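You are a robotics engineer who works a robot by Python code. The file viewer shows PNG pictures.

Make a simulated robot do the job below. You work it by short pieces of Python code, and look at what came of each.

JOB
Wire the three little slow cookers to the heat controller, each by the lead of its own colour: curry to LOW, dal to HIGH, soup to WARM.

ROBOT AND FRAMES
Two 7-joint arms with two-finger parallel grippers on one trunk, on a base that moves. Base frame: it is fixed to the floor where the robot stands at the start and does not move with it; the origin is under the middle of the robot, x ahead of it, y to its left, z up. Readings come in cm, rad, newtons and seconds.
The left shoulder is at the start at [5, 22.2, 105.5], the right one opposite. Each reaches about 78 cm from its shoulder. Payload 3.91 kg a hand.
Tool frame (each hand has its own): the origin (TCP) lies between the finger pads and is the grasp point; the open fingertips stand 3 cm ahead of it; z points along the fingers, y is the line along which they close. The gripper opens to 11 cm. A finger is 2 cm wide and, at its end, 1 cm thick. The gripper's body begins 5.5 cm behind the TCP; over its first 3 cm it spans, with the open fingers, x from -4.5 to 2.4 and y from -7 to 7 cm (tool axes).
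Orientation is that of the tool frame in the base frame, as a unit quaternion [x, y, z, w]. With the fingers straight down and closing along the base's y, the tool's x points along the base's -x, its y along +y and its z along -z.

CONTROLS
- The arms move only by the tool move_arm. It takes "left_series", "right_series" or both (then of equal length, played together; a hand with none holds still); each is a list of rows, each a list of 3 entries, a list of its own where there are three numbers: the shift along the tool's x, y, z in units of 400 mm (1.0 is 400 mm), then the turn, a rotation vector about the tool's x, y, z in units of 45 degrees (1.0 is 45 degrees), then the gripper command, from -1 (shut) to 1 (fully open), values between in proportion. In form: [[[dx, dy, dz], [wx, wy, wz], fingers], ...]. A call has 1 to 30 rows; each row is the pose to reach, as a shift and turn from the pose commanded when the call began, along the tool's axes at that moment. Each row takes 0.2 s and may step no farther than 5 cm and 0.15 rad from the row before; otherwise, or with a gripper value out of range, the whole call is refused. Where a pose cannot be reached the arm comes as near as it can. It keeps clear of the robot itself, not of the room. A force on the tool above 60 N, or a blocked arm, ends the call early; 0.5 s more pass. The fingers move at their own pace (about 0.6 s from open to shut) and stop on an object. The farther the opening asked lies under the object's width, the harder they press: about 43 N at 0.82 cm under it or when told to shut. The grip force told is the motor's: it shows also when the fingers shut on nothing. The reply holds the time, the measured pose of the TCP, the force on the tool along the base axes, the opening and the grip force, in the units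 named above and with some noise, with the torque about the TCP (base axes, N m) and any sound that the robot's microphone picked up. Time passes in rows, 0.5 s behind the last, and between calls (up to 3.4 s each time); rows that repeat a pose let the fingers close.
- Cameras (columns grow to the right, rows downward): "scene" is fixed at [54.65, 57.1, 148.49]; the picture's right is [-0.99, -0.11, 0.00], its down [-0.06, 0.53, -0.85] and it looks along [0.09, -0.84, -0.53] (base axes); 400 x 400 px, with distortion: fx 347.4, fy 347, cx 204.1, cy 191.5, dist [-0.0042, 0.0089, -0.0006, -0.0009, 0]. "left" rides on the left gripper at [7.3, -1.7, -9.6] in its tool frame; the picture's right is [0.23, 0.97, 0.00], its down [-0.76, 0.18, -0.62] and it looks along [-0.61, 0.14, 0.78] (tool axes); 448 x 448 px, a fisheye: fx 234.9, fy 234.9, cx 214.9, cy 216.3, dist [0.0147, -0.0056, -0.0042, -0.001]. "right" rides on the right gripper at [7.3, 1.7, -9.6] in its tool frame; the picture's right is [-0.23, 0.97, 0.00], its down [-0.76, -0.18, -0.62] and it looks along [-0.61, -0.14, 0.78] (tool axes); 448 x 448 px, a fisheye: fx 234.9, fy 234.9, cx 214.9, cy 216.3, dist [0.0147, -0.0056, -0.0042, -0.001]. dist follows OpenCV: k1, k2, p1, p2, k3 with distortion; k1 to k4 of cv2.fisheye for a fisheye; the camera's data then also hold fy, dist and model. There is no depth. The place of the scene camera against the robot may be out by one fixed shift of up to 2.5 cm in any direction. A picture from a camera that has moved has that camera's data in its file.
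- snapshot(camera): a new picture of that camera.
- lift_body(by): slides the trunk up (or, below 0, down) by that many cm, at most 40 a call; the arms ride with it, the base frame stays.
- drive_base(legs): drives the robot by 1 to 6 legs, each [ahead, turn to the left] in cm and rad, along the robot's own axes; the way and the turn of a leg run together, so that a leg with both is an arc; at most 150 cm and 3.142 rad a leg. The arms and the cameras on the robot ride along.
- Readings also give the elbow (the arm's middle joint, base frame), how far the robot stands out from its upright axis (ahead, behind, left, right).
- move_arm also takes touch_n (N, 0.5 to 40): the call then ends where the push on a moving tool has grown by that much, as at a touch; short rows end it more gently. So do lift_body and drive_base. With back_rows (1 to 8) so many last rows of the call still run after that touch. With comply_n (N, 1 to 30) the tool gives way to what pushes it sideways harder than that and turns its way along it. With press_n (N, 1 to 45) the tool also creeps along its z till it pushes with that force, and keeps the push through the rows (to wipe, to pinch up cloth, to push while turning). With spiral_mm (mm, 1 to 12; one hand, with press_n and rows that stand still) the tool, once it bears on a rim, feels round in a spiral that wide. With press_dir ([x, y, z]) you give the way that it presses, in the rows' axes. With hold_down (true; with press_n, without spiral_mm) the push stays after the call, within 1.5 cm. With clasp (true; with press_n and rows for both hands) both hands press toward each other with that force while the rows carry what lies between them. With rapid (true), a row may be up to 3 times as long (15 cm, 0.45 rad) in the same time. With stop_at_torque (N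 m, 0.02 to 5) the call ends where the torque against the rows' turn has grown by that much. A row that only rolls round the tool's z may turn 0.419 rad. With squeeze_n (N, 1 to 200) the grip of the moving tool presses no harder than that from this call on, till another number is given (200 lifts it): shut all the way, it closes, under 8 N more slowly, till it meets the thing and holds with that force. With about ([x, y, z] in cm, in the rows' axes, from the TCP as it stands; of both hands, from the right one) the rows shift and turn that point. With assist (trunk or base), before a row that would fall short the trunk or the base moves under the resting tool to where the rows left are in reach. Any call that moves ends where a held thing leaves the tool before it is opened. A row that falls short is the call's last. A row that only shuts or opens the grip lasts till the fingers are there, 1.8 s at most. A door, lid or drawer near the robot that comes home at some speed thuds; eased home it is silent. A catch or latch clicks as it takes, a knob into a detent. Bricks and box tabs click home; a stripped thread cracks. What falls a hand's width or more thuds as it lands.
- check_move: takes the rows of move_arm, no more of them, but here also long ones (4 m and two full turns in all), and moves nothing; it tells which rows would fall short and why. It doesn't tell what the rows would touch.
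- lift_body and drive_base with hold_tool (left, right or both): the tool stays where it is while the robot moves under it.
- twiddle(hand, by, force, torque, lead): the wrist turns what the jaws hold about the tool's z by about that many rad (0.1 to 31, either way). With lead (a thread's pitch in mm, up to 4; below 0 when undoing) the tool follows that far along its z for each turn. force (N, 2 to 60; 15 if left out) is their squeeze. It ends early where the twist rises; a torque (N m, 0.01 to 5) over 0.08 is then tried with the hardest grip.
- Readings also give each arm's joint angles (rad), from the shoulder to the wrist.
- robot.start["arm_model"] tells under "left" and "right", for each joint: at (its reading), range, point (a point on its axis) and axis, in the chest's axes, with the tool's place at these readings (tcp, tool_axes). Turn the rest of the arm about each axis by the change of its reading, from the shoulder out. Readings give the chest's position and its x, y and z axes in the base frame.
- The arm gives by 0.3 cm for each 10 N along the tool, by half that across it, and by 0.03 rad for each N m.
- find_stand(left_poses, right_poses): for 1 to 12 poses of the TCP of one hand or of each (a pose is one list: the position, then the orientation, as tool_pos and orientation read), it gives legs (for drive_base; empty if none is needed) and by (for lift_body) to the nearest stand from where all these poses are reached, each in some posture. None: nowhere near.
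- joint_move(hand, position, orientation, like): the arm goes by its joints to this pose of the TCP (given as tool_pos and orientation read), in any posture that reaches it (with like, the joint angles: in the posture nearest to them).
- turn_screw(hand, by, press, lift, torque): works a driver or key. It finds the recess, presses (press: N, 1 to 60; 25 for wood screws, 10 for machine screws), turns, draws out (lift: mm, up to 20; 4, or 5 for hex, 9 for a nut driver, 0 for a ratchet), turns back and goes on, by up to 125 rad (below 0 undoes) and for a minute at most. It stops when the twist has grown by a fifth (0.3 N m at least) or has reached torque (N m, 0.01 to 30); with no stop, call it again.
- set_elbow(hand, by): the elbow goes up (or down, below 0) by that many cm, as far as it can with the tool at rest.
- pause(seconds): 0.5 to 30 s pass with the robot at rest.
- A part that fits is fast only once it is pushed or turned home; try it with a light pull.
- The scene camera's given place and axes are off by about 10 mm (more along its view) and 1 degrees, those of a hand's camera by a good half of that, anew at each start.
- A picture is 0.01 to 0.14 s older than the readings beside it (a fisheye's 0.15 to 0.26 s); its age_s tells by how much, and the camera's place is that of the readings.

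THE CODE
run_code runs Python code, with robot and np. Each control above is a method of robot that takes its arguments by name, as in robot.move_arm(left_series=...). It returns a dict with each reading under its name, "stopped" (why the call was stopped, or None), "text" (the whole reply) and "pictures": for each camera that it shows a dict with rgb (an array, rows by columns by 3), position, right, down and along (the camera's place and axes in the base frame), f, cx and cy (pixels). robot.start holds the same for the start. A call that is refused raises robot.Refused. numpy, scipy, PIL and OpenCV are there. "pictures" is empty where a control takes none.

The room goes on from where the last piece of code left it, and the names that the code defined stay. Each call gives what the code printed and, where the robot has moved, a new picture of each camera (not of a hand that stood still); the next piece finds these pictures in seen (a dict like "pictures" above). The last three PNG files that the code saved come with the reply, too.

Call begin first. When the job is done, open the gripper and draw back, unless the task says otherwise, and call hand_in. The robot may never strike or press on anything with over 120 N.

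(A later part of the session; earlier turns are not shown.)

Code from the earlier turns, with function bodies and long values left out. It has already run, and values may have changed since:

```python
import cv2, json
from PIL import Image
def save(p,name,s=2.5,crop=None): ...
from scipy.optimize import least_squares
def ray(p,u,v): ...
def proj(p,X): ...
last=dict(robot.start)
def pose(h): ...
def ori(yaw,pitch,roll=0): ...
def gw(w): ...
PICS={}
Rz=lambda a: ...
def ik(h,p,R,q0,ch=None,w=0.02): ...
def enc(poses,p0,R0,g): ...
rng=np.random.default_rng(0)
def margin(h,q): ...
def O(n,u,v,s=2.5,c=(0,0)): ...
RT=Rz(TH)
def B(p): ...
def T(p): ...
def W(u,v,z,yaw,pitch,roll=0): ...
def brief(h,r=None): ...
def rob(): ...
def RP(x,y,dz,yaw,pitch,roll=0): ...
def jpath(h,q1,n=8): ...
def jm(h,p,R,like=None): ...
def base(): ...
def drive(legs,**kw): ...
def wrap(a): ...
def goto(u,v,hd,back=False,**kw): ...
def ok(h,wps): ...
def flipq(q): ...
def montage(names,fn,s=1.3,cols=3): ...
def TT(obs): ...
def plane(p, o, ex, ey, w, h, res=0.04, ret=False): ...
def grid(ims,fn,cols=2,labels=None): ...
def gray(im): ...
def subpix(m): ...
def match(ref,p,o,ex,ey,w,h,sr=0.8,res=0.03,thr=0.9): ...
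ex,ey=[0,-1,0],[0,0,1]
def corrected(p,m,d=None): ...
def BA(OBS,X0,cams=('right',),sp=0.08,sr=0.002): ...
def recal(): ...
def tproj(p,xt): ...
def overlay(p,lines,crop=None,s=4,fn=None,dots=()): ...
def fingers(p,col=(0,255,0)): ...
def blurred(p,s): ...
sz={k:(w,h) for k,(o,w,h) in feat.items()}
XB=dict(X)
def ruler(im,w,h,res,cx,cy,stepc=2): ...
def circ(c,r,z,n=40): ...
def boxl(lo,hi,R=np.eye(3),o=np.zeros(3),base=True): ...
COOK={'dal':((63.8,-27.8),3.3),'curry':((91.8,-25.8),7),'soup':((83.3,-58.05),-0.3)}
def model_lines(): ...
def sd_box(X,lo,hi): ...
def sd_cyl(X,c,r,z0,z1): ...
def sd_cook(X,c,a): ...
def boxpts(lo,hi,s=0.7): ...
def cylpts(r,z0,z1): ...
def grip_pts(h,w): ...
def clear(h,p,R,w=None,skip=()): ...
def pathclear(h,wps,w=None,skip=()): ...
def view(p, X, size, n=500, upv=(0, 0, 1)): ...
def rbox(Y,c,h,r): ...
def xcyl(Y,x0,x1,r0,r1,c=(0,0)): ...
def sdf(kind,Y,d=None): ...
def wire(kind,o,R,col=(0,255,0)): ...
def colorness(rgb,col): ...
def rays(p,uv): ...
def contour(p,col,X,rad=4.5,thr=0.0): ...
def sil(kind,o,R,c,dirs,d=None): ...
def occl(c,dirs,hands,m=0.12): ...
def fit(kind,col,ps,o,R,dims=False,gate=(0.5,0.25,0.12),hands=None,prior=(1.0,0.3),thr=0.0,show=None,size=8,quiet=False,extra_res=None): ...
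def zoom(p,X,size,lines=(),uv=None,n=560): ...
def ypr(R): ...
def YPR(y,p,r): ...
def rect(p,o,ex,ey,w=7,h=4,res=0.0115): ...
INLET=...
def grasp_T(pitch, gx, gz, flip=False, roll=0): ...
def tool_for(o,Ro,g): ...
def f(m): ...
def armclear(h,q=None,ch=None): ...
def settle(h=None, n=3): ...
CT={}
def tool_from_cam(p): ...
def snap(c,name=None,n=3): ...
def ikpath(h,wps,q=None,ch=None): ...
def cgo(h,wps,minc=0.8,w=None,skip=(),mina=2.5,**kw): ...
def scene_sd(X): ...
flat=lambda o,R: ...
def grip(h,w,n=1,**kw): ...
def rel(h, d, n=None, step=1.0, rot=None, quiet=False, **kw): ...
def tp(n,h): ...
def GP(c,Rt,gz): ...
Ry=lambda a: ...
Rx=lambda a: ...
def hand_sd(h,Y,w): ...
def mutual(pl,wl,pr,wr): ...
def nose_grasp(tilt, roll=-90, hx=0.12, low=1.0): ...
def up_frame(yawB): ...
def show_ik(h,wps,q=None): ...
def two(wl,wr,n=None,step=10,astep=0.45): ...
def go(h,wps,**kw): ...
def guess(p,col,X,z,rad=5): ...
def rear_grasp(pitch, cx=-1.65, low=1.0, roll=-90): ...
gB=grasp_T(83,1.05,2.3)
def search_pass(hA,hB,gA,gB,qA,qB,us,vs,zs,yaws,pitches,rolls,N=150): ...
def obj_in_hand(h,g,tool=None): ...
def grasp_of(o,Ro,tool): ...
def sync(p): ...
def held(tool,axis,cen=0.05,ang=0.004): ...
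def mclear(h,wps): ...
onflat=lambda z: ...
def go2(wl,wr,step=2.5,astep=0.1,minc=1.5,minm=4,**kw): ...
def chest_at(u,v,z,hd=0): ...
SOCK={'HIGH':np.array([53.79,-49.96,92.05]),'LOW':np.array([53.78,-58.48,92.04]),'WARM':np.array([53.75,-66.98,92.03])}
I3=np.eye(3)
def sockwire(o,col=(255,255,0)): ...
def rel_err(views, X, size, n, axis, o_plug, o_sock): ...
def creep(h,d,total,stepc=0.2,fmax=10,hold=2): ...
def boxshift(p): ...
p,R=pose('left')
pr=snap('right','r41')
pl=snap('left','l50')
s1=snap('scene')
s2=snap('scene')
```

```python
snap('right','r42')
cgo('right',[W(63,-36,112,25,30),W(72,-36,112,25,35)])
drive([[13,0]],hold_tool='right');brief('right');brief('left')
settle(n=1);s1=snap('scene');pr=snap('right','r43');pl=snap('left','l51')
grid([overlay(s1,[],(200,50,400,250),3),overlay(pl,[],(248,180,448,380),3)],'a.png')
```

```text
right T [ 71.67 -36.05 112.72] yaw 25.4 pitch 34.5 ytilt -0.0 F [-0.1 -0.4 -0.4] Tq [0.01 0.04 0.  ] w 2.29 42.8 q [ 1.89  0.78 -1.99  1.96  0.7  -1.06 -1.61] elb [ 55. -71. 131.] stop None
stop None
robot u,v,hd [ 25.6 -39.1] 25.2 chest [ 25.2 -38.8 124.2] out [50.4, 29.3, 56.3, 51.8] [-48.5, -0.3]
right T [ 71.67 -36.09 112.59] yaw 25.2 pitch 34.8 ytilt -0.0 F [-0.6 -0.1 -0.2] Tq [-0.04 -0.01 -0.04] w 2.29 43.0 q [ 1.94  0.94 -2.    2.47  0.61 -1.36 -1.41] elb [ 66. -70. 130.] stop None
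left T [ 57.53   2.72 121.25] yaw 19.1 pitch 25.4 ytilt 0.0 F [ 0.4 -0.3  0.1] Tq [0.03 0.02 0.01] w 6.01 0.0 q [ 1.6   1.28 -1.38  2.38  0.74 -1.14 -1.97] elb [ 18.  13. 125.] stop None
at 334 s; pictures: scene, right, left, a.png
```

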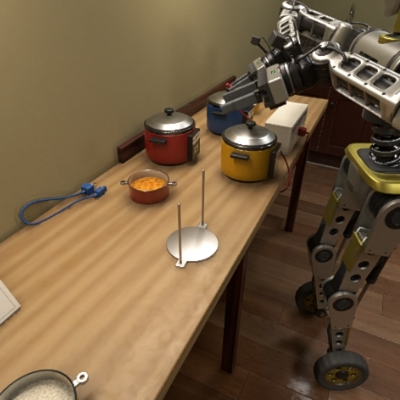

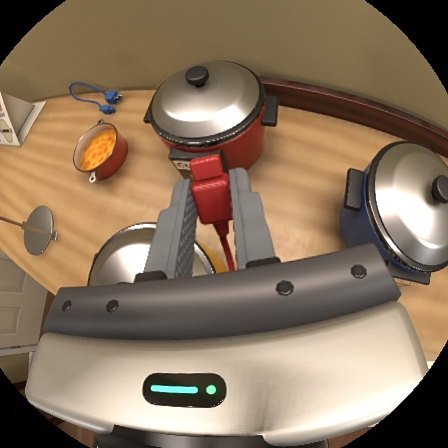

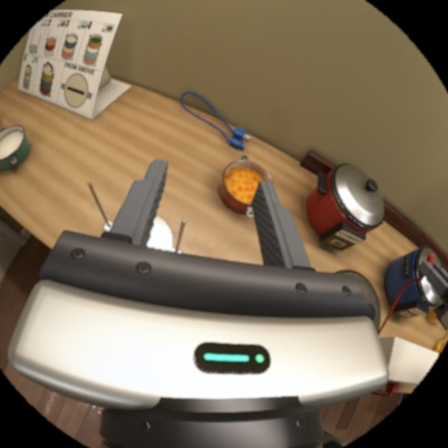

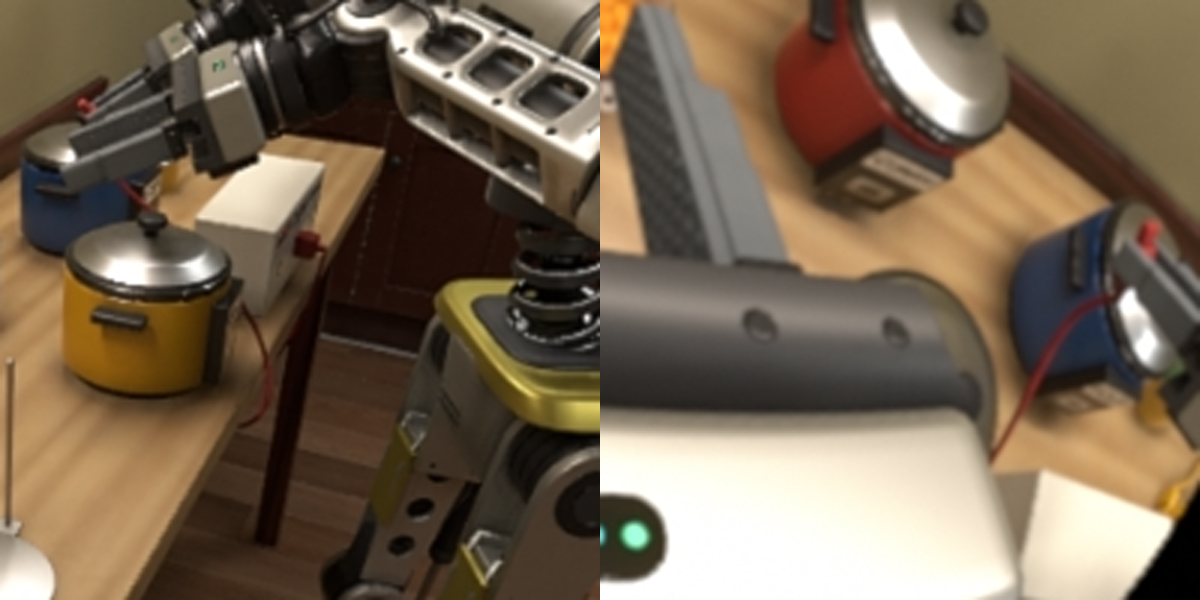

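```python
ns=[]
for n,w in {'r44':W(71,-29,109,10,48),'r45':W(73,-40,104,35,42),'r46':W(74.5,-41,98,45,35)}.items():
    cgo('right',[w],step=2);settle(n=1);snap('right',n);ns.append(n)
o,a=INLET['curry'];exc=Rz(a)@[0,-1,0]
grid([ruler(plane(PICS[n],o+[0,0,2],exc,ey,10,11,0.022),10,11,0.022,0,2,1) for n in ns],'a.png',3,ns)
```

```text
right T [ 71.03 -29.28 109.29] yaw 10.2 pitch 48.1 ytilt -0.2 F [0.7 0.1 0.2] Tq [-0.03 -0.03  0.03] w 2.29 42.8 q [ 1.83  0.52 -1.87  2.14  0.97 -1.55 -1.21] elb [ 68. -58. 130.] stop None
right T [ 72.9  -39.97 103.9 ] yaw 34.4 pitch 42.0 ytilt 0.4 F [-0.2 -0.2 -0.3] Tq [ 0.01  0.01 -0.03] w 2.29 43.1 q [ 1.78  1.17 -2.14  2.4   0.45 -1.01 -1.66] elb [ 63. -75. 126.] stop None
clear [(1.85, 'motor', 'box'), (2.2, 'body', 'dal'), (2.48, 'body', 'soup')]
arm clear (predicted) (5.5, 'box')
right T [ 74.65 -40.8   97.93] yaw 45.1 pitch 35.0 ytilt -0.0 F [ 0.4 -0.3 -0.5] Tq [0.02 0.02 0.01] w 2.29 43.2 q [ 1.54  1.24 -2.17  2.24 -0.04 -0.66 -1.56] elb [ 61. -77. 123.] stop None
arm clear (5.4, 'box')
at 341 s; pictures: scene, right, a.png
```

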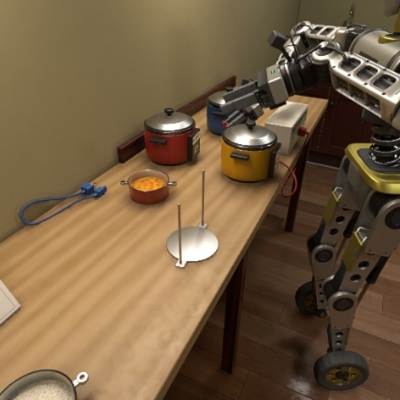

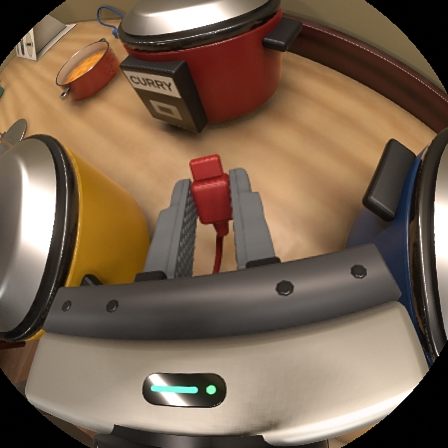

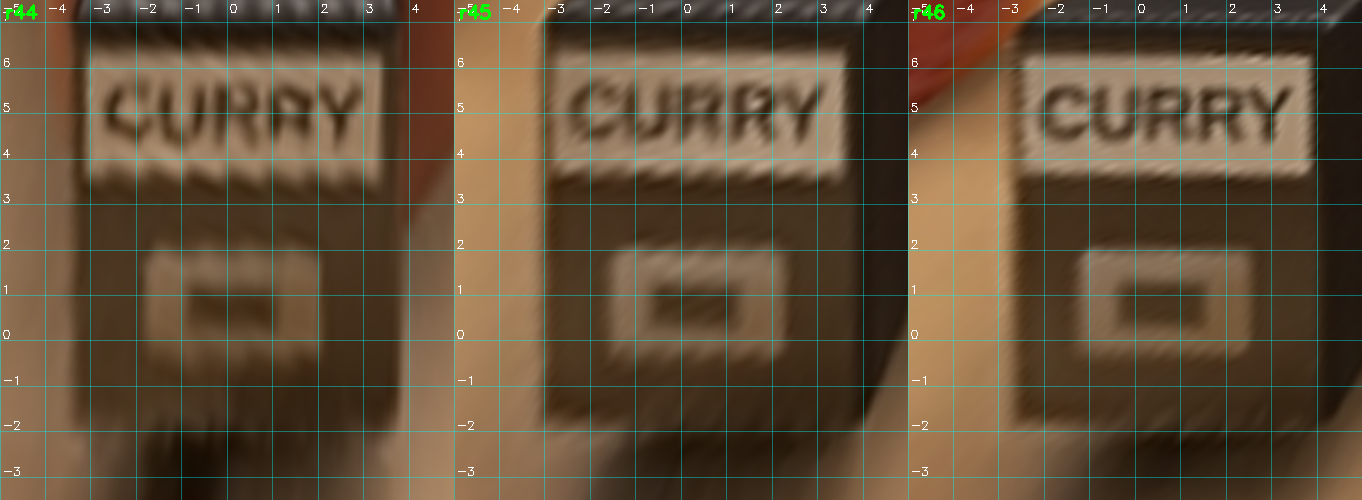

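```python
od,ad=INLET['dal'];exd=Rz(ad)@[0,-1,0]
ref=plane(PICS['r16'],od+[0,0,2],exd,ey,10,11,0.022);Image.fromarray(ruler(ref,10,11,0.022,0,2,1)).save('b.png')
def edge_pts(p,o,a,segs,res=0.02,sr=0.7):
    ex_=Rz(a)@[0,-1,0];out=[]
    for (x,z,dx,dz,sg,L) in segs:   # point on an edge, its normal, sign of the step, length averaged
        nn=ex_*dx+np.array([0,0,dz]);tt=ex_*dz-np.array([0,0,dx]);c=o+ex_*x+[0,0,z]
        g=gray(plane(p,c,nn,tt,2*sr,L,res)).mean(0);g=cv2.GaussianBlur(g[None],(0,0),3)[0];d=np.gradient(g)*sg;d[:4]=0;d[-4:]=0
        i=d.argmax();wv=np.clip(d-0.5*d[i],0,None)*(np.abs(np.arange(len(d))-i)<14)
        if d[i]<0.35: continue
        s_=((wv*np.arange(len(d))).sum()/wv.sum()+.5)*res-sr
        out.append(((x,z,dx,dz),s_,proj(p,B(c+nn*s_))))
    return out
SEG=[(-2,0,1,0,1,1.2),(2,0,1,0,-1,1.2),(-1.1,1.25,0,1,-1,1.0),(1.1,1.25,0,1,-1,1.0),(-1.1,-1.25,0,1,1,1.0),(1.1,-1.25,0,1,1,1.0),(-3.4,4.3,1,0,1,1.5),(3.4,4.3,1,0,-1,1.5),(-2.3,5.65,0,1,-1,1.4),(2.3,5.65,0,1,-1,1.4),(-2.3,2.9,0,1,1,1.4),(2.3,2.9,0,1,1,1.4)]
for n in('r16','r15','r17'): print([round(e[1],2) for e in edge_pts(PICS[n],od,ad,SEG,sr=0.4)])
```

```text
[np.float64(0.02), np.float64(0.0), np.float64(-0.01), np.float64(-0.02), np.float64(0.04), np.float64(0.03), np.float64(0.07), np.float64(-0.04), np.float64(-0.0), np.float64(-0.01), np.float64(0.01), np.float64(0.0)]
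[np.float64(0.02), np.float64(0.0), np.float64(-0.01), np.float64(-0.02), np.float64(0.03), np.float64(0.03), np.float64(0.1), np.float64(-0.03), np.float64(-0.0), np.float64(-0.01), np.float64(0.01), np.float64(0.0)]
[np.float64(0.02), np.float64(0.01), np.float64(-0.01), np.float64(-0.02), np.float64(0.03), np.float64(0.02), np.float64(0.07), np.float64(-0.04), np.float64(0.0), np.float64(0.0), np.float64(0.01), np.float64(-0.0)]
at 341 s; pictures: b.png
```

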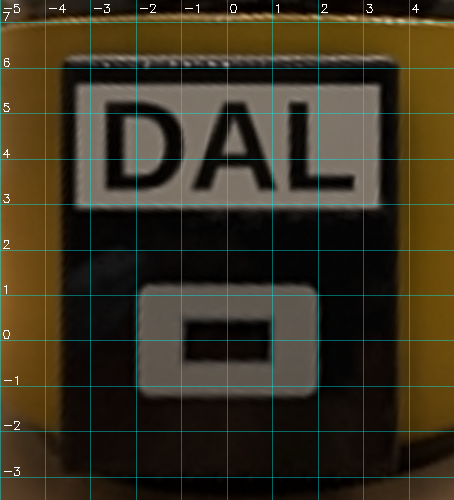

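```python
SEG=[(-1.98,0,1,0,1,1.2),(2.0,0,1,0,-1,1.2),(-1.1,1.24,0,1,-1,1.0),(1.1,1.23,0,1,-1,1.0),(-1.1,-1.22,0,1,1,1.0),(1.1,-1.22,0,1,1,1.0),(-3.33,4.3,1,0,1,1.5),(3.36,4.3,1,0,-1,1.5),(-2.3,5.65,0,1,-1,1.4),(2.3,5.65,0,1,-1,1.4),(-2.3,2.9,0,1,1,1.4),(2.3,2.9,0,1,1,1.4)]
def fit_panel(ps,o,a,zs=0.05,fix=False):
    o=np.array(o,float);z0=o[2];a0=a
    for sr in(0.7,0.45,0.4):
        E=[(i,e[0],ray(p,*e[2])) for i,p in enumerate(ps) for e in edge_pts(p,o,a,SEG,sr=sr)]
        def f(x):
            Rr=Rz(x[3]);r=[]
            for i,(ex_,ez,dx,dz),(c,d) in E:
                c=Rr.T@(T(c)+x[4+3*i:7+3*i]-x[:3]);d=Rr.T@T(d);q=c-d*c[0]/d[0];r.append(((-q[1]-ex_)*dx+(q[2]-ez)*dz)/0.04)
            return np.r_[r,(x[2]-z0)/zs,x[4:]/0.07,(x[3]-a0)/(0.01 if fix else 5)]
        s=least_squares(f,np.r_[o,a,np.zeros(3*len(ps))],loss='soft_l1');o,a=s.x[:3],s.x[3]
    sd=np.sqrt(np.diag(np.linalg.inv(s.jac.T@s.jac)))[:4]
    print('inlet',o.round(2),'yaw %.1f'%a,'sd',sd.round(2),'n',len(E),'dev',s.x[4:].reshape(-1,3).round(2).tolist());return o,a
fit_panel([PICS[n] for n in('r15','r16','r17','l6','l7')],od,ad)
INLET['curry']=fit_panel([PICS[n] for n in('r42','r44','r45','r46')],[82.35,-27,91.6],7)
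INLET['soup']=fit_panel([PICS[n] for n in('r3','r7','r42')],[73.4,-58,91.6],0)
```

```text
inlet [ 53.79 -28.38  91.61] yaw 3.2 sd [0.05 0.04 0.03 0.34] n 60 dev [[-0.02, 0.01, 0.01], [-0.02, -0.0, 0.01], [-0.01, 0.01, -0.01], [0.03, -0.02, -0.01], [0.02, 0.01, -0.01]]
inlet [ 82.23 -26.87  91.61] yaw 6.6 sd [0.05 0.06 0.04 0.13] n 48 dev [[0.07, -0.05, 0.04], [0.02, 0.11, 0.02], [-0.01, -0.03, -0.04], [-0.09, 0.01, -0.06]]
inlet [ 73.46 -57.96  91.61] yaw 0.3 sd [0.07 0.05 0.05 0.18] n 36 dev [[0.04, 0.01, 0.0], [0.01, -0.03, 0.01], [-0.07, 0.02, -0.05]]
at 341 s; pictures: none, as the robot has not moved
```

```python
COOK['curry']=((92.17,-25.72),6.6);COOK['soup']=((83.45,-57.9),0.3);COOK['dal']=((63.78,-27.82),3.2)
oI,aI=INLET['curry'];RI=Rz(aI);axI=RI[:,0]
for back in(0,0.5,1.0,1.5,1.8,2.2): print(back,clear('right',*tool_for(oI-axI*back,RI,gB),w=2.3)[:4])
up1=tool_for(oI-axI*2.5+[0,0,14],RI,gB)
o=show_ik('right',[W(74,-38,108,30,50),up1,tool_for(oI-axI*1.6,RI,gB)])
for w in [W(79,-12,95,-90,20),W(78,-14,96,-80,25),W(76,-13,95,-65,22),W(76,-12,98,-70,30),W(78,-15,94,-75,20)]:
    q,e=ik('left',*w,np.array([1.3,0.6,-1.3,1.5,1.5,-0.6,-2.0]),w=0.05);print(T(w[0]),q.round(2),'%.2f'%e,armclear('left',q),clear('left',*w,w=0)[:2],mutual(w,0,tool_for(oI,RI,gB),2.3)[0])
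```

```text
0 [(-0.03, 'fing', 'curry'), (0.82, 'body', 'curry'), (1.67, 'cam', 'curry'), (2.86, 'motor', 'dal')]
0.5 [(0.47, 'fing', 'curry'), (1.32, 'body', 'curry'), (1.78, 'cam', 'curry'), (2.44, 'motor', 'dal')]
1.0 [(0.97, 'fing', 'curry'), (1.82, 'body', 'curry'), (1.85, 'cam', 'curry'), (1.94, 'motor', 'dal')]
1.5 [(1.46, 'motor', 'dal'), (1.47, 'fing', 'curry'), (1.92, 'cam', 'curry'), (2.08, 'body', 'curry')]
1.8 [(1.22, 'motor', 'dal'), (1.77, 'fing', 'curry'), (1.94, 'cam', 'curry'), (2.25, 'body', 'curry')]
2.2 [(0.82, 'motor', 'dal'), (1.99, 'cam', 'curry'), (2.17, 'fing', 'curry'), (2.52, 'body', 'curry')]
right err 0.00 min margin 0.18 arm (7.9, 'dal') end [ 1.55  0.38 -1.94  1.29  1.54 -1.16 -1.87]
[ 79. -12.  95.] [ 1.24 -0.   -1.87  0.14 -0.19  1.59 -2.02] 6.87 (0.0, 'rods') [(0.05, 'motor', 'rtin'), (2.03, 'body', 'rtin')] (6.68, 'fing', 'body')
[ 78. -14.  96.] [ 1.27 -0.04 -2.16  0.14  0.1   1.46 -1.95] 2.36 (1.4, 'rods') [(2.41, 'motor', 'rtin'), (3.56, 'body', 'rtin')] (4.66, 'fing', 'body')
[ 76. -13.  95.] [ 1.38  0.21 -2.26  0.68  0.36  1.05 -2.05] 0.00 (-2.0, 'rods') [(0.5, 'wrist', 'rods'), (1.98, 'motor', 'rtin')] (5.98, 'fing', 'body')
[ 76. -12.  98.] [ 1.51  0.18 -2.37  0.69  0.28  1.11 -1.94] 0.00 (1.0, 'rods') [(3.17, 'wrist', 'rods'), (5.27, 'motor', 'rtin')] (5.53, 'fing', 'body')
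[ 78. -15.  94.] [ 1.2  -0.03 -1.96  0.14  0.    1.4  -1.97] 2.03 (1.0, 'rods') [(1.0, 'motor', 'rtin'), (1.29, 'body', 'rtin')] (5.61, 'fing', 'body')
at 341 s; pictures: none, as the robot has not moved
```

```python
cgo('right',[W(74,-38,108,30,50),up1],step=2)
def cam_of(h,t):
    a,Rm=CT[h];R=t[1]@Rm;pos=t[0]+t[1]@a
    p={k:PICS['r9'][k] for k in('f','fy','cx','cy','dist','model')};p.update(position=pos,right=R[:,0],down=R[:,1],along=R[:,2]);return p
def los(c,X,hands):
    L=np.linspace(c,X,60)[3:-5];d=min(v.min() for v in scene_sd(L).values())
    for h,t,w in hands:
        Y=(L@RT.T-t[0])@t[1];d=min(d,min(v.min() for k,v in hand_sd(h,Y,w).items()))
    return d
def find_obs(h,X,vdir,oth,box,N=400,q0=None,w=6,wd=0.25,show=4,ch=None):
    X=np.array(X,float);vdir=np.array(vdir,float)/np.linalg.norm(vdir);c=[];o2='left' if h=='right' else 'right'
    for i in range(N*10):
        a=np.round([rng.uniform(*b) for b in box]);t=W(*a);p=cam_of(h,t);uv=proj(p,B(X));cp=T(p['position']);d=X-cp;r=np.linalg.norm(d)
        if not(np.hypot(uv[0]-215,uv[1]-216)<185 and uv[1]<215): continue
        c.append((r+wd*np.degrees(np.arccos(d@vdir/r)),a,t,cp,r))
    c.sort(key=lambda x:x[0]);out=[]
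    for s,a,t,cp,r in c[:N]:
        if los(cp,X,[(h,t,w)])<0.4 or los(cp,X,[(o2,oth[0][0],oth[0][1])])<-0.2 or clear(h,*t,w=w)[0][0]<2.2: continue
        m=min((mutual(t,w,*o_) if h=='left' else mutual(*o_,t,w))[0][0] for o_ in oth)
        if m<2.5: continue
        q,e=ik(h,*t,np.array(last[h+'_joint angles']) if q0 is None else q0,ch,w=0.05)
        if e>0.05 or margin(h,q).min()<0.1 or armclear(h,q,ch)[0]<4: continue
        print(round(s,1),a,'dist %.1f'%r,'dir',((X-cp)/r).round(2),q.round(2),armclear(h,q,ch),m);out.append(a)
        if len(out)>=show: break
    return out
o,Ro=obj_in_hand('right',gB)
print('air');oa=find_obs('left',o+Ro@[0.6,0,0],[0.1,-1,-0.1],[(pose('right'),2.3)],[(68,84),(-26,-8),(94,110),(-80,0),(-15,30),(0,0)])
print('inlet');ob=find_obs('left',oI-axI*0.3,[0.4,-1,-0.2],[(tool_for(oI-axI*1.7,RI,gB),2.3),(tool_for(oI,RI,gB),2.3)],[(68,84),(-20,-5),(91,100),(-70,0),(0,40),(0,0)])
```

```text
right T [ 78.24 -27.26 108.21] yaw 6.8 pitch 82.6 ytilt -0.2 F [-0.2 -1.1 -0.2] Tq [-0.02 -0.02  0.05] w 2.29 42.8 q [ 1.82  0.45 -1.86  1.44  1.7  -1.38 -1.87] elb [ 69. -55. 130.] stop None
air
20.9 [ 78. -18. 102. -76.  18.   0.] dist 17.3 dir [ 0.13 -0.93 -0.35] [ 1.37  0.05 -2.    0.43  0.08  1.31 -1.87] (4.3, 'rods') 4.84
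21.9 [ 80. -17. 102. -27.  20.   0.] dist 16.6 dir [ 0.31 -0.87 -0.37] [ 1.29  0.44 -1.68  1.41  0.51 -0.13 -2.27] (7.8, 'dal') 4.46
22.1 [ 82. -17. 103. -42. -15.   0.] dist 19.5 dir [ 0.27 -0.96 -0.08] [ 1.04  0.19 -1.47  0.75  0.44  0.85 -2.41] (4.5, 'rods') 3.81
22.2 [ 79. -17. 102. -29.  27.   0.] dist 16.4 dir [ 0.3  -0.86 -0.42] [ 1.51  0.41 -1.94  1.44  0.72 -0.11 -2.25] (9.5, 'dal') 4.53
inlet
27.3 [ 79. -17.  93. -47.  37.   0.] dist 19.1 dir [ 0.2  -0.7  -0.68] [ 1.5   0.16 -2.29  1.    0.21  0.42 -1.71] (5.6, 'rods') 3.22
at 343 s; pictures: scene, right
```

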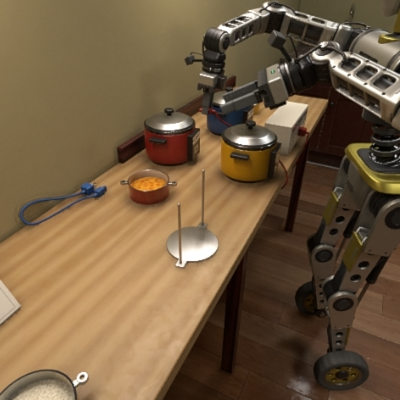

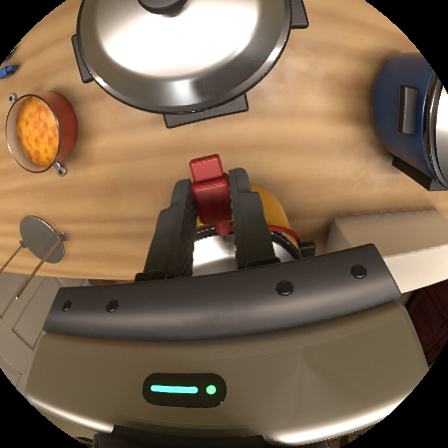

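```python
wps=[W(70,-8,118,-10,28),W(79,-15.5,102,-27,27)];print(mclear('left',wps));cgo('left',wps,step=2)
settle(n=1);pl=snap('left','l52');pr=snap('right','r47')
o,Ro=obj_in_hand('right',gB,pr['tool'])
o3,R3=fit('conn','r',[pr,pl],o,Ro,gate=(0.3,0.2,0.12),prior=(0.3,0.1),extra_res=held(pr['tool'],1))
g=grasp_of(o3,R3,pr['tool']);print('in B',g[0],gB[0],np.degrees(np.arctan2(-g[1][2,2],g[1][0,2])))
grid([zoom(pl,o,9,wire('conn',o,Ro)+fingers(pr,(255,255,0)),n=640),zoom(pl,o,9,n=640)],'a.png')
```

```text
(5.11, 'body', 'body')
left T [ 79.17 -15.53 101.83] yaw -27.1 pitch 26.9 ytilt 0.1 F [ 0.1  0.9 -0.3] Tq [-0.02 -0.01 -0.02] w 6.01 0.1 q [ 1.4   0.46 -1.78  1.45  0.96 -0.2  -2.62] elb [ 40.   6. 119.] stop None
conn o [ 79.61 -27.24 105.77] ypr [6.9 1.9 0.2] n [125, 98] med res 0.026 
in B [-1.34   0.067  2.463] [-1.33   0.     2.283] 81.23701870129189
at 349 s; pictures: scene, left, a.png
```

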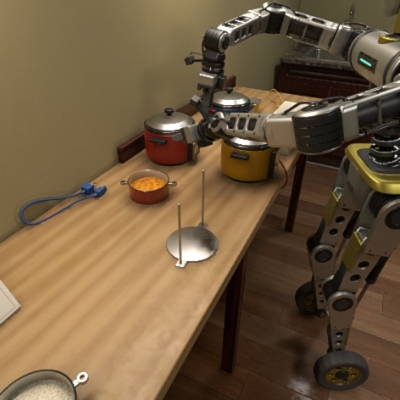

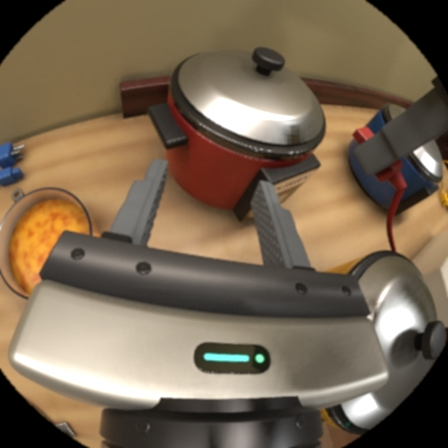

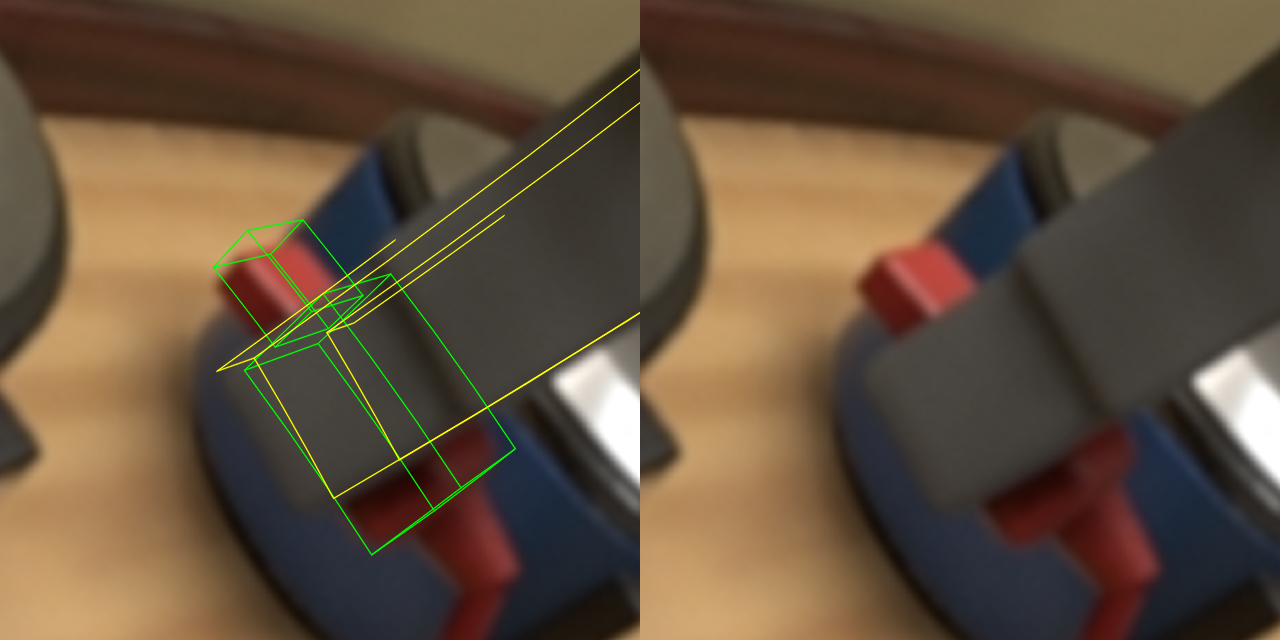

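```python
gB2=(np.array([-1.335,0.03,2.38]),ori(0,82))
wps=[W(77,-14,98,-35,33),W(78,-15.5,93,-42,36)];print(mclear('left',wps));cgo('left',wps,step=1.5,g=gw(6))
wps=[tool_for(oI-axI*2.0+[0,0,6],RI,gB2),tool_for(oI-axI*1.85,RI,gB2)];print(mclear('right',wps))
cgo('right',wps,step=1,touch_n=3)
settle(n=1);pl=snap('left','l53');pr=snap('right','r48');save(pl,'b.png',2)
def inwire(o,a,col=(255,255,0)):
    R=Rz(a);f=lambda w,h:((np.array([[0,w,h],[0,-w,h],[0,-w,-h],[0,w,-h],[0,w,h]])@R.T+o)@RT.T,col)
    return [f(.95,.46),f(2,1.23)]
o,Ro=obj_in_hand('right',gB2,pr['tool']);print(o-oI,ypr(Ro))
grid([zoom(pl,oI-axI,8,wire('conn',o,Ro)[6:]+inwire(oI,aI),n=640),zoom(pl,oI-axI,8,n=640)],'a.png')
```

```text
(7.71, 'fing', 'fing')
clear [(2.07, 'body', 'dal'), (2.98, 'body', 'rtin'), (3.43, 'fing', 'table')]
arm clear (predicted) (5.2, 'rods')
left T [ 77.84 -15.52  93.14] yaw -42.0 pitch 36.1 ytilt 0.1 F [ 0.6 -0.1 -0.5] Tq [0.03 0.02 0.  ] w 6.01 0.1 q [ 1.62  0.17 -2.48  1.15  0.79  0.36 -2.1 ] elb [ 45.  -0. 124.] stop None
arm clear (5.0, 'rods')
(4.5, 'body', 'body')
clear [(1.05, 'motor', 'dal'), (1.78, 'fing', 'curry'), (2.21, 'cam', 'curry')]
right T [ 79.17 -27.2   93.86] yaw 6.6 pitch 81.6 ytilt -0.3 F [-1.7 -0.5 -0.4] Tq [-0.06 -0.02  0.03] w 2.29 42.9 q [ 1.57  0.39 -1.96  1.33  1.52 -1.14 -1.84] elb [ 69. -53. 123.] stop None
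[-1.551 -0.207 -0.12 ] [ 6.6 -0.3  0.4]
at 358 s; pictures: scene, right, left, b.png, a.png
```

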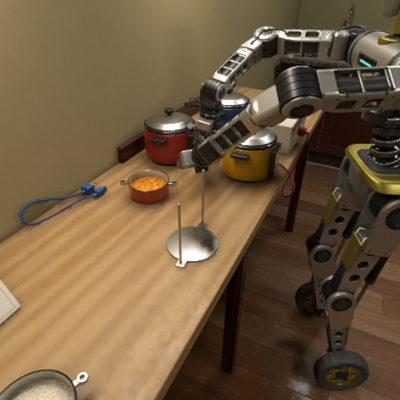

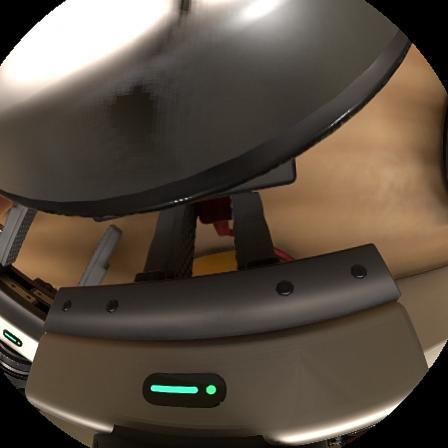

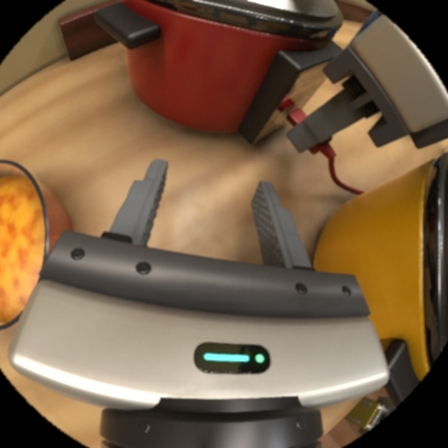

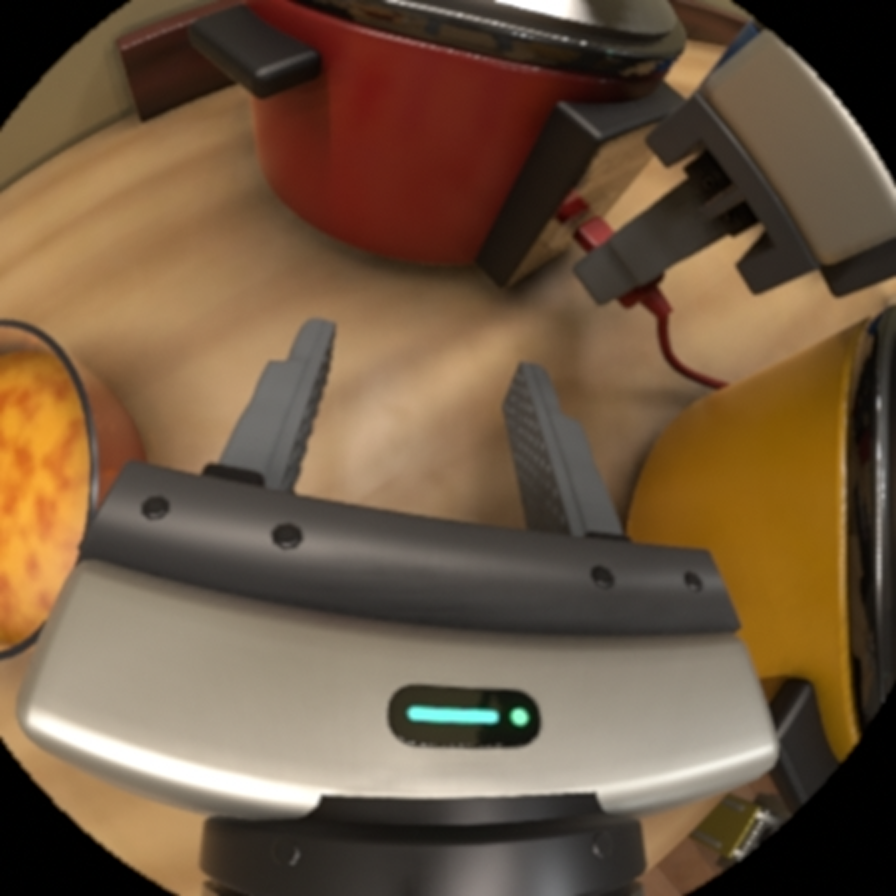

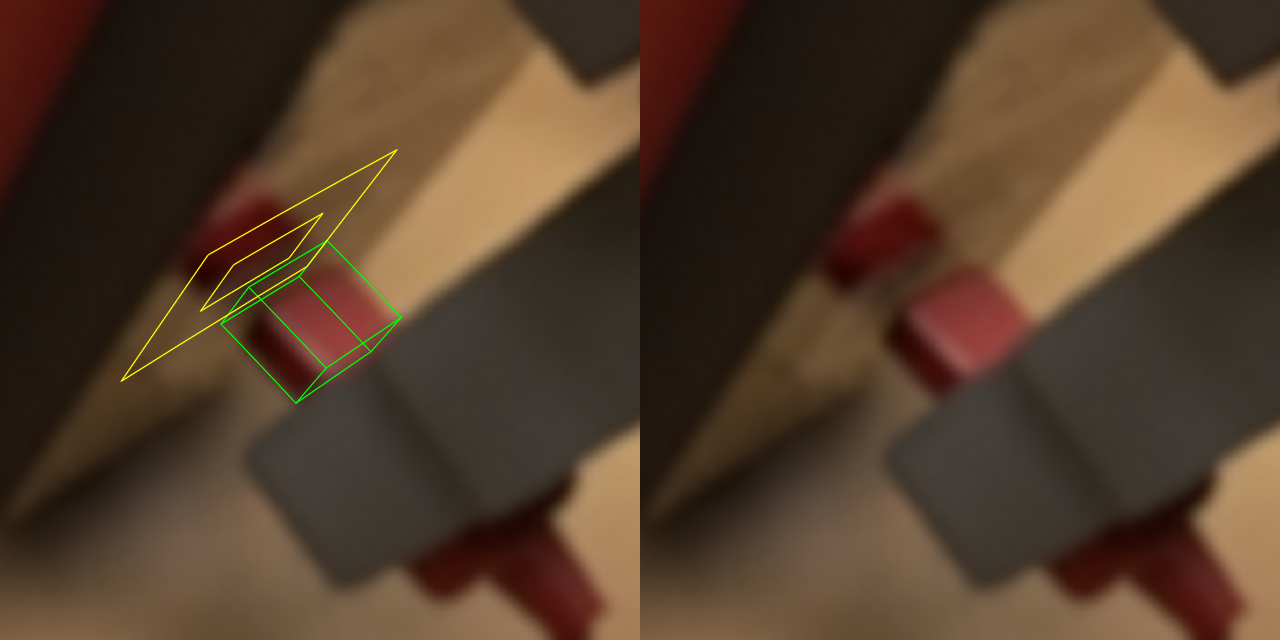

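```python
rel('right',[0,0,0.1],n=2)
creep('right',axI,1.4,fmax=7)
pl=snap('left','l54')
grid([zoom(pl,oI-axI,8,inwire(oI,aI),n=640),zoom(pl,oI-axI,8,n=640)],'a.png')
```

```text
right T [ 79.21 -27.15  94.02] yaw 6.6 pitch 81.7 ytilt -0.5 F [-0.1  0.6 -1. ] Tq [0.02 0.03 0.05] w 2.29 42.5 q [ 1.57  0.39 -1.98  1.33  1.52 -1.13 -1.83] elb [ 69. -53. 124.] stop None
cmd 0.20 moved [ 0.14 -0.03 -0.1 ] F [ 0.8 -0.4  0.5] Tq [-0.04  0.    0.04] 2.29
cmd 0.40 moved [ 0.23 -0.08 -0.22] F [-0.9 -0.7 -1. ] Tq [-0.02  0.02  0.04] 2.29
cmd 0.60 moved [ 0.37  0.01 -0.17] F [-4.   0.  -0.2] Tq [0.   0.02 0.03] 2.29
cmd 0.80 moved [ 0.51 -0.07 -0.26] F [-4.5 -1.2 -0.5] Tq [-0.04  0.06  0.06] 2.29
cmd 1.00 moved [ 0.51  0.08 -0.17] F [-6.2 -0.5  0.5] Tq [-0.06  0.07  0.1 ] 2.29
cmd 1.20 moved [ 0.73  0.09 -0.13] F [-5.7  0.2  1.2] Tq [-0.01  0.11  0.11] 2.29
cmd 1.40 moved [ 0.83  0.04 -0.12] F [-8.5  0.1  2. ] Tq [-0.01  0.08  0.11] 2.29
at 365 s; pictures: scene, right, left, a.png
```

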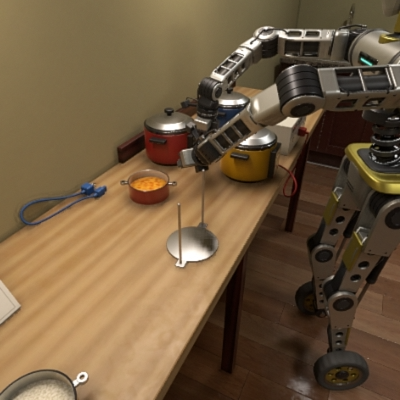

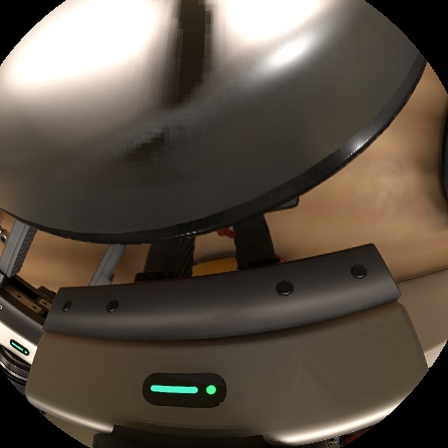

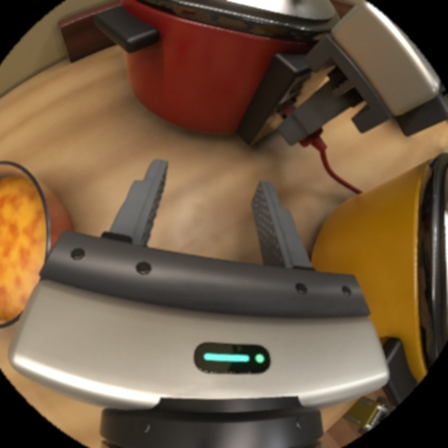

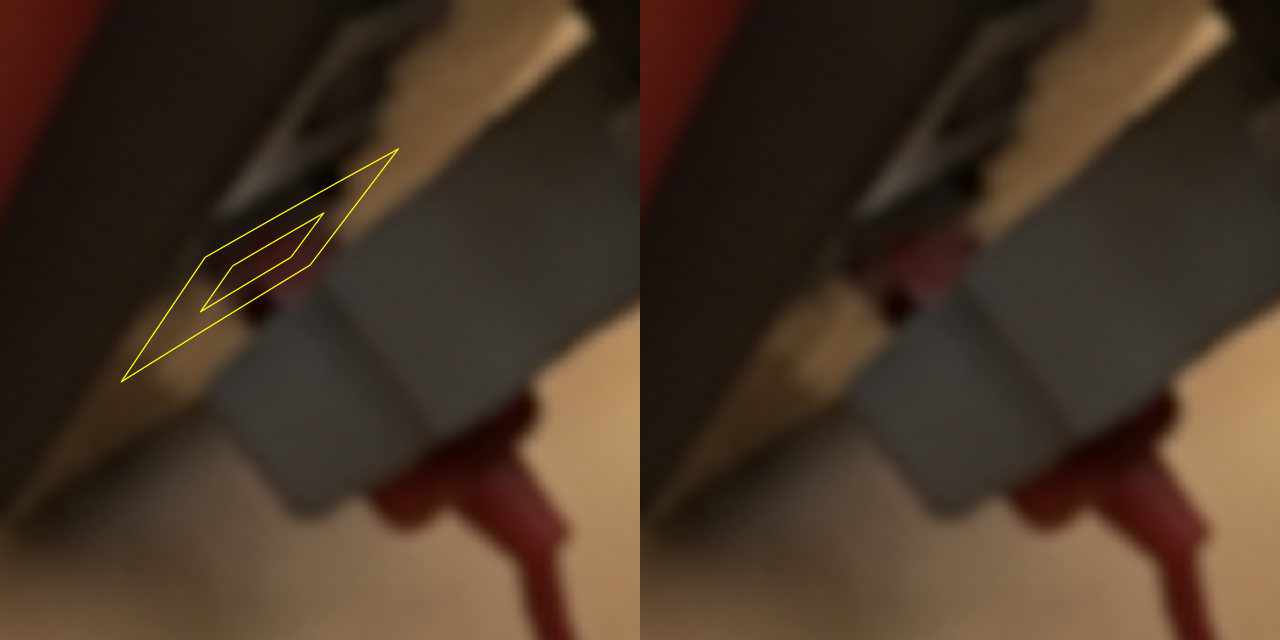

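```python
rel('right',[0,0,0.05],n=1,quiet=True)
creep('right',axI,1.8,fmax=18)
pl=snap('left','l55')
grid([zoom(PICS['l54'],oI-axI,10,n=600),zoom(pl,oI-axI,10,n=600)],'a.png')
```

```text
cmd 0.20 moved [ 0.2   0.07 -0.03] F [-10.7  -1.7  -0.8] Tq [-0.05  0.22  0.11] 2.29
cmd 0.40 moved [ 0.22  0.1  -0.15] F [-12.8  -3.    0.2] Tq [-0.06  0.29  0.1 ] 2.29
cmd 0.60 moved [0.26 0.17 0.  ] F [-14.7  -3.6  -0.3] Tq [-0.08  0.29  0.05] 2.29
  >> heard: snap
cmd 0.80 moved [0.54 0.19 0.06] F [-14.2  -3.2   1.6] Tq [-0.16  0.27  0.05] 2.29
cmd 1.00 moved [0.55 0.19 0.06] F [-14.5  -4.1  -0.3] Tq [-0.07  0.4  -0.02] 2.29
cmd 1.20 moved [0.56 0.2  0.07] F [-21.2  -3.9   1.6] Tq [-0.09  0.41 -0.03] 2.29
at 369 s; pictures: scene, right, a.png
```

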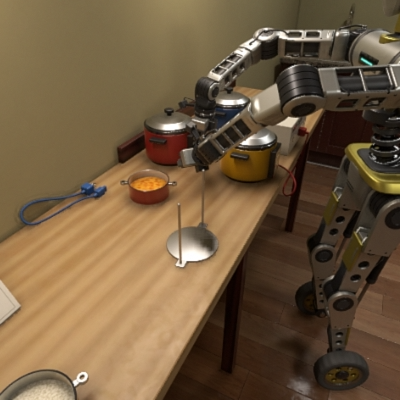

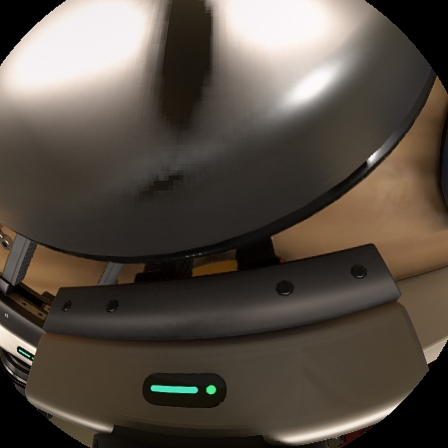

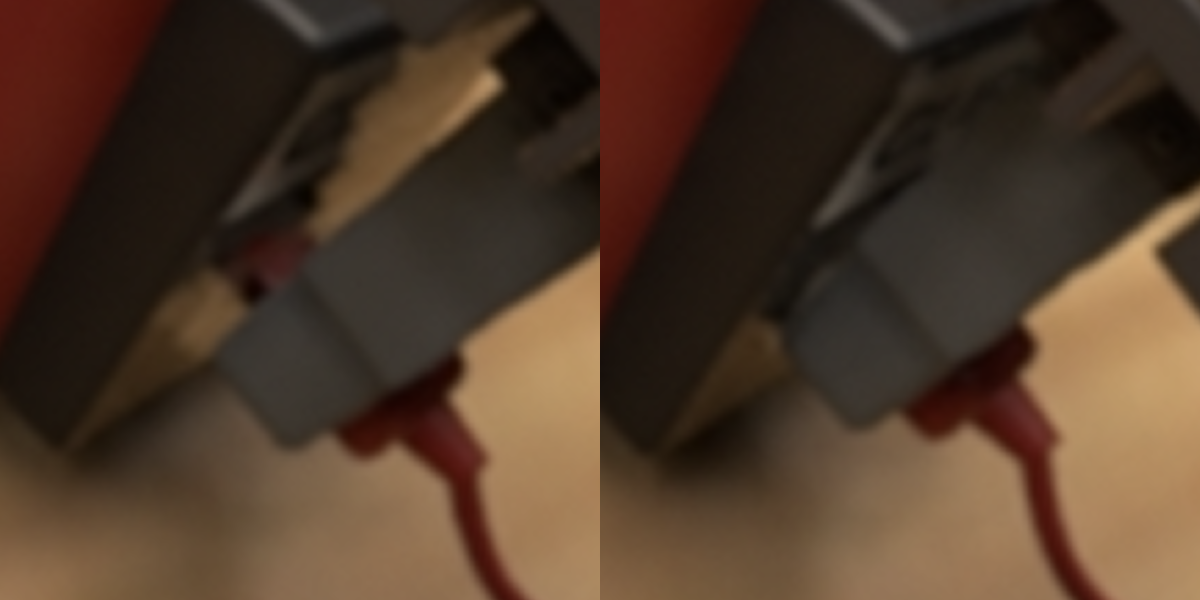

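```python
def imshift(a,b,crop):
    A=gray(a['rgb'])[crop[1]:crop[3],crop[0]:crop[2]];Bq=gray(b['rgb'])[crop[1]-6:crop[3]+6,crop[0]-6:crop[2]+6]
    m=subpix(cv2.matchTemplate(Bq,A,cv2.TM_CCOEFF_NORMED));return None if m is None else (round(m[0]-6,2),round(m[1]-6,2),round(m[2],2))
print('cooker shift px',imshift(PICS['l53'],PICS['l55'],(95,7,175,60)),'rail',imshift(PICS['l53'],PICS['l55'],(55,12,95,65)))
rel('right',-axI*0.7+[0,-0.03,0],n=3);grip('right',3.1);brief('right')
rel('right',-axI*0.5,n=3,touch_n=4);p1=snap('left','l56')
grip('right',0);brief('right')
creep('right',axI,0.8,fmax=16)
p2=snap('left','l57')
grid([zoom(q,oI-axI,8,wire('conn',oI,RI)[:6],n=600) for q in(p1,p2)],'a.png')
```

```text
cooker shift px (np.float32(-2.19), np.float32(3.95), 0.98) rail (np.float32(0.52), np.float32(2.1), 0.99)
right T [ 80.58 -26.93  93.95] yaw 6.7 pitch 82.4 ytilt 0.1 F [-5.3 -1.1 -1.5] Tq [-0.1   0.21  0.12] w 2.29 42.3 q [ 1.55  0.36 -1.95  1.24  1.55 -1.15 -1.92] elb [ 69. -53. 123.] stop None
right T [ 80.64 -27.18  94.2 ] yaw 6.3 pitch 82.0 ytilt -0.1 F [-1.  -1.  -0.4] Tq [-0.01  0.06  0.02] w 3.06 0.0 q [ 1.56  0.38 -1.95  1.26  1.54 -1.15 -1.9 ] elb [ 69. -53. 123.] stop None
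right T [ 80.51 -27.16  93.97] yaw 6.3 pitch 82.0 ytilt -0.1 F [-0.4 -0.6  0.1] Tq [-0.    0.03 -0.01] w 3.06 0.0 q [ 1.55  0.38 -1.95  1.26  1.54 -1.15 -1.89] elb [ 69. -53. 123.] stop None
right T [ 80.42 -27.08  93.84] yaw 6.4 pitch 82.0 ytilt -0.2 F [-0.5  1.4 -0.2] Tq [ 0.02 -0.02  0.1 ] w 2.3 43.2 q [ 1.55  0.38 -1.95  1.26  1.53 -1.14 -1.89] elb [ 69. -53. 123.] stop None
cmd 0.20 moved [ 0.02 -0.    0.02] F [-4.   1.5  0.5] Tq [0.04 0.07 0.12] 2.28
cmd 0.40 moved [0.04 0.   0.03] F [-8.4  1.6 -0.1] Tq [0.07 0.14 0.1 ] 2.28
cmd 0.60 moved [ 0.01  0.08 -0.04] F [-11.2  -0.3   0. ] Tq [-0.02  0.18  0.06] 2.28
cmd 0.80 moved [-0.04  0.2   0.1 ] F [-15.3  -1.4  -0.1] Tq [0.01 0.24 0.02] 2.27
at 377 s; pictures: scene, a.png
```

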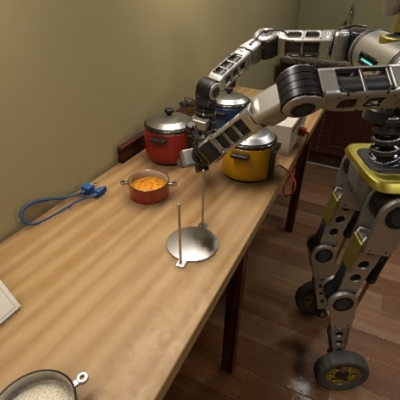

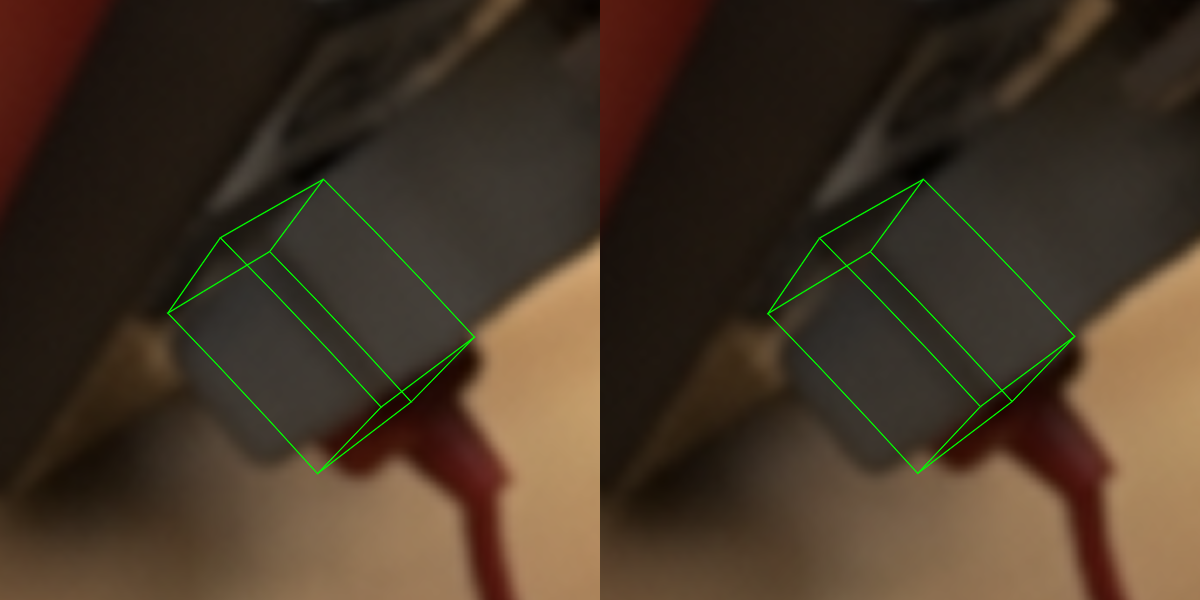

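```python
rel('right',-axI*0.75,n=3);grip('right',3.3)
go('right',[(pose('right')[0]+[0,0,4],pose('right')[1]),(pose('right')[0]+B([-1,0,14]),pose('right')[1])],step=1,touch_n=4)
settle(n=1);pl=snap('left','l58')
cgo('right',[W(78,-30,110,7,60),W(78,-31,107,7,50)],g=gw(9),step=2);settle(n=1);pr=snap('right','r49')
grid([zoom(q,oI-axI,9,wire('conn',oI,RI)[:6]+inwire(oI,aI),n=600) for q in(pr,pl)]+[zoom(q,oI-axI,9,n=600) for q in(pr,pl)],'a.png')
```

```text
right T [ 80.35 -26.88  93.91] yaw 6.6 pitch 82.3 ytilt -0.1 F [-2.3  2.  -0.4] Tq [0.02 0.06 0.07] w 2.27 42.8 q [ 1.55  0.37 -1.95  1.25  1.54 -1.15 -1.9 ] elb [ 69. -52. 123.] stop None
right T [ 79.52 -27.1  107.89] yaw 6.5 pitch 81.7 ytilt -0.3 F [-1.1  0.3 -1.2] Tq [ 0.    0.   -0.02] w 3.31 0.0 q [ 1.8   0.44 -1.85  1.39  1.67 -1.39 -1.89] elb [ 69. -55. 130.] stop None
right T [ 77.94 -30.93 107.12] yaw 6.7 pitch 50.1 ytilt 0.1 F [ 0.6  0.7 -0.3] Tq [-0.01  0.02 -0.01] w 9.0 0.1 q [ 1.9   0.57 -2.05  1.96  1.   -1.32 -1.3 ] elb [ 68. -59. 132.] stop None
at 387 s; pictures: scene, right, a.png
```

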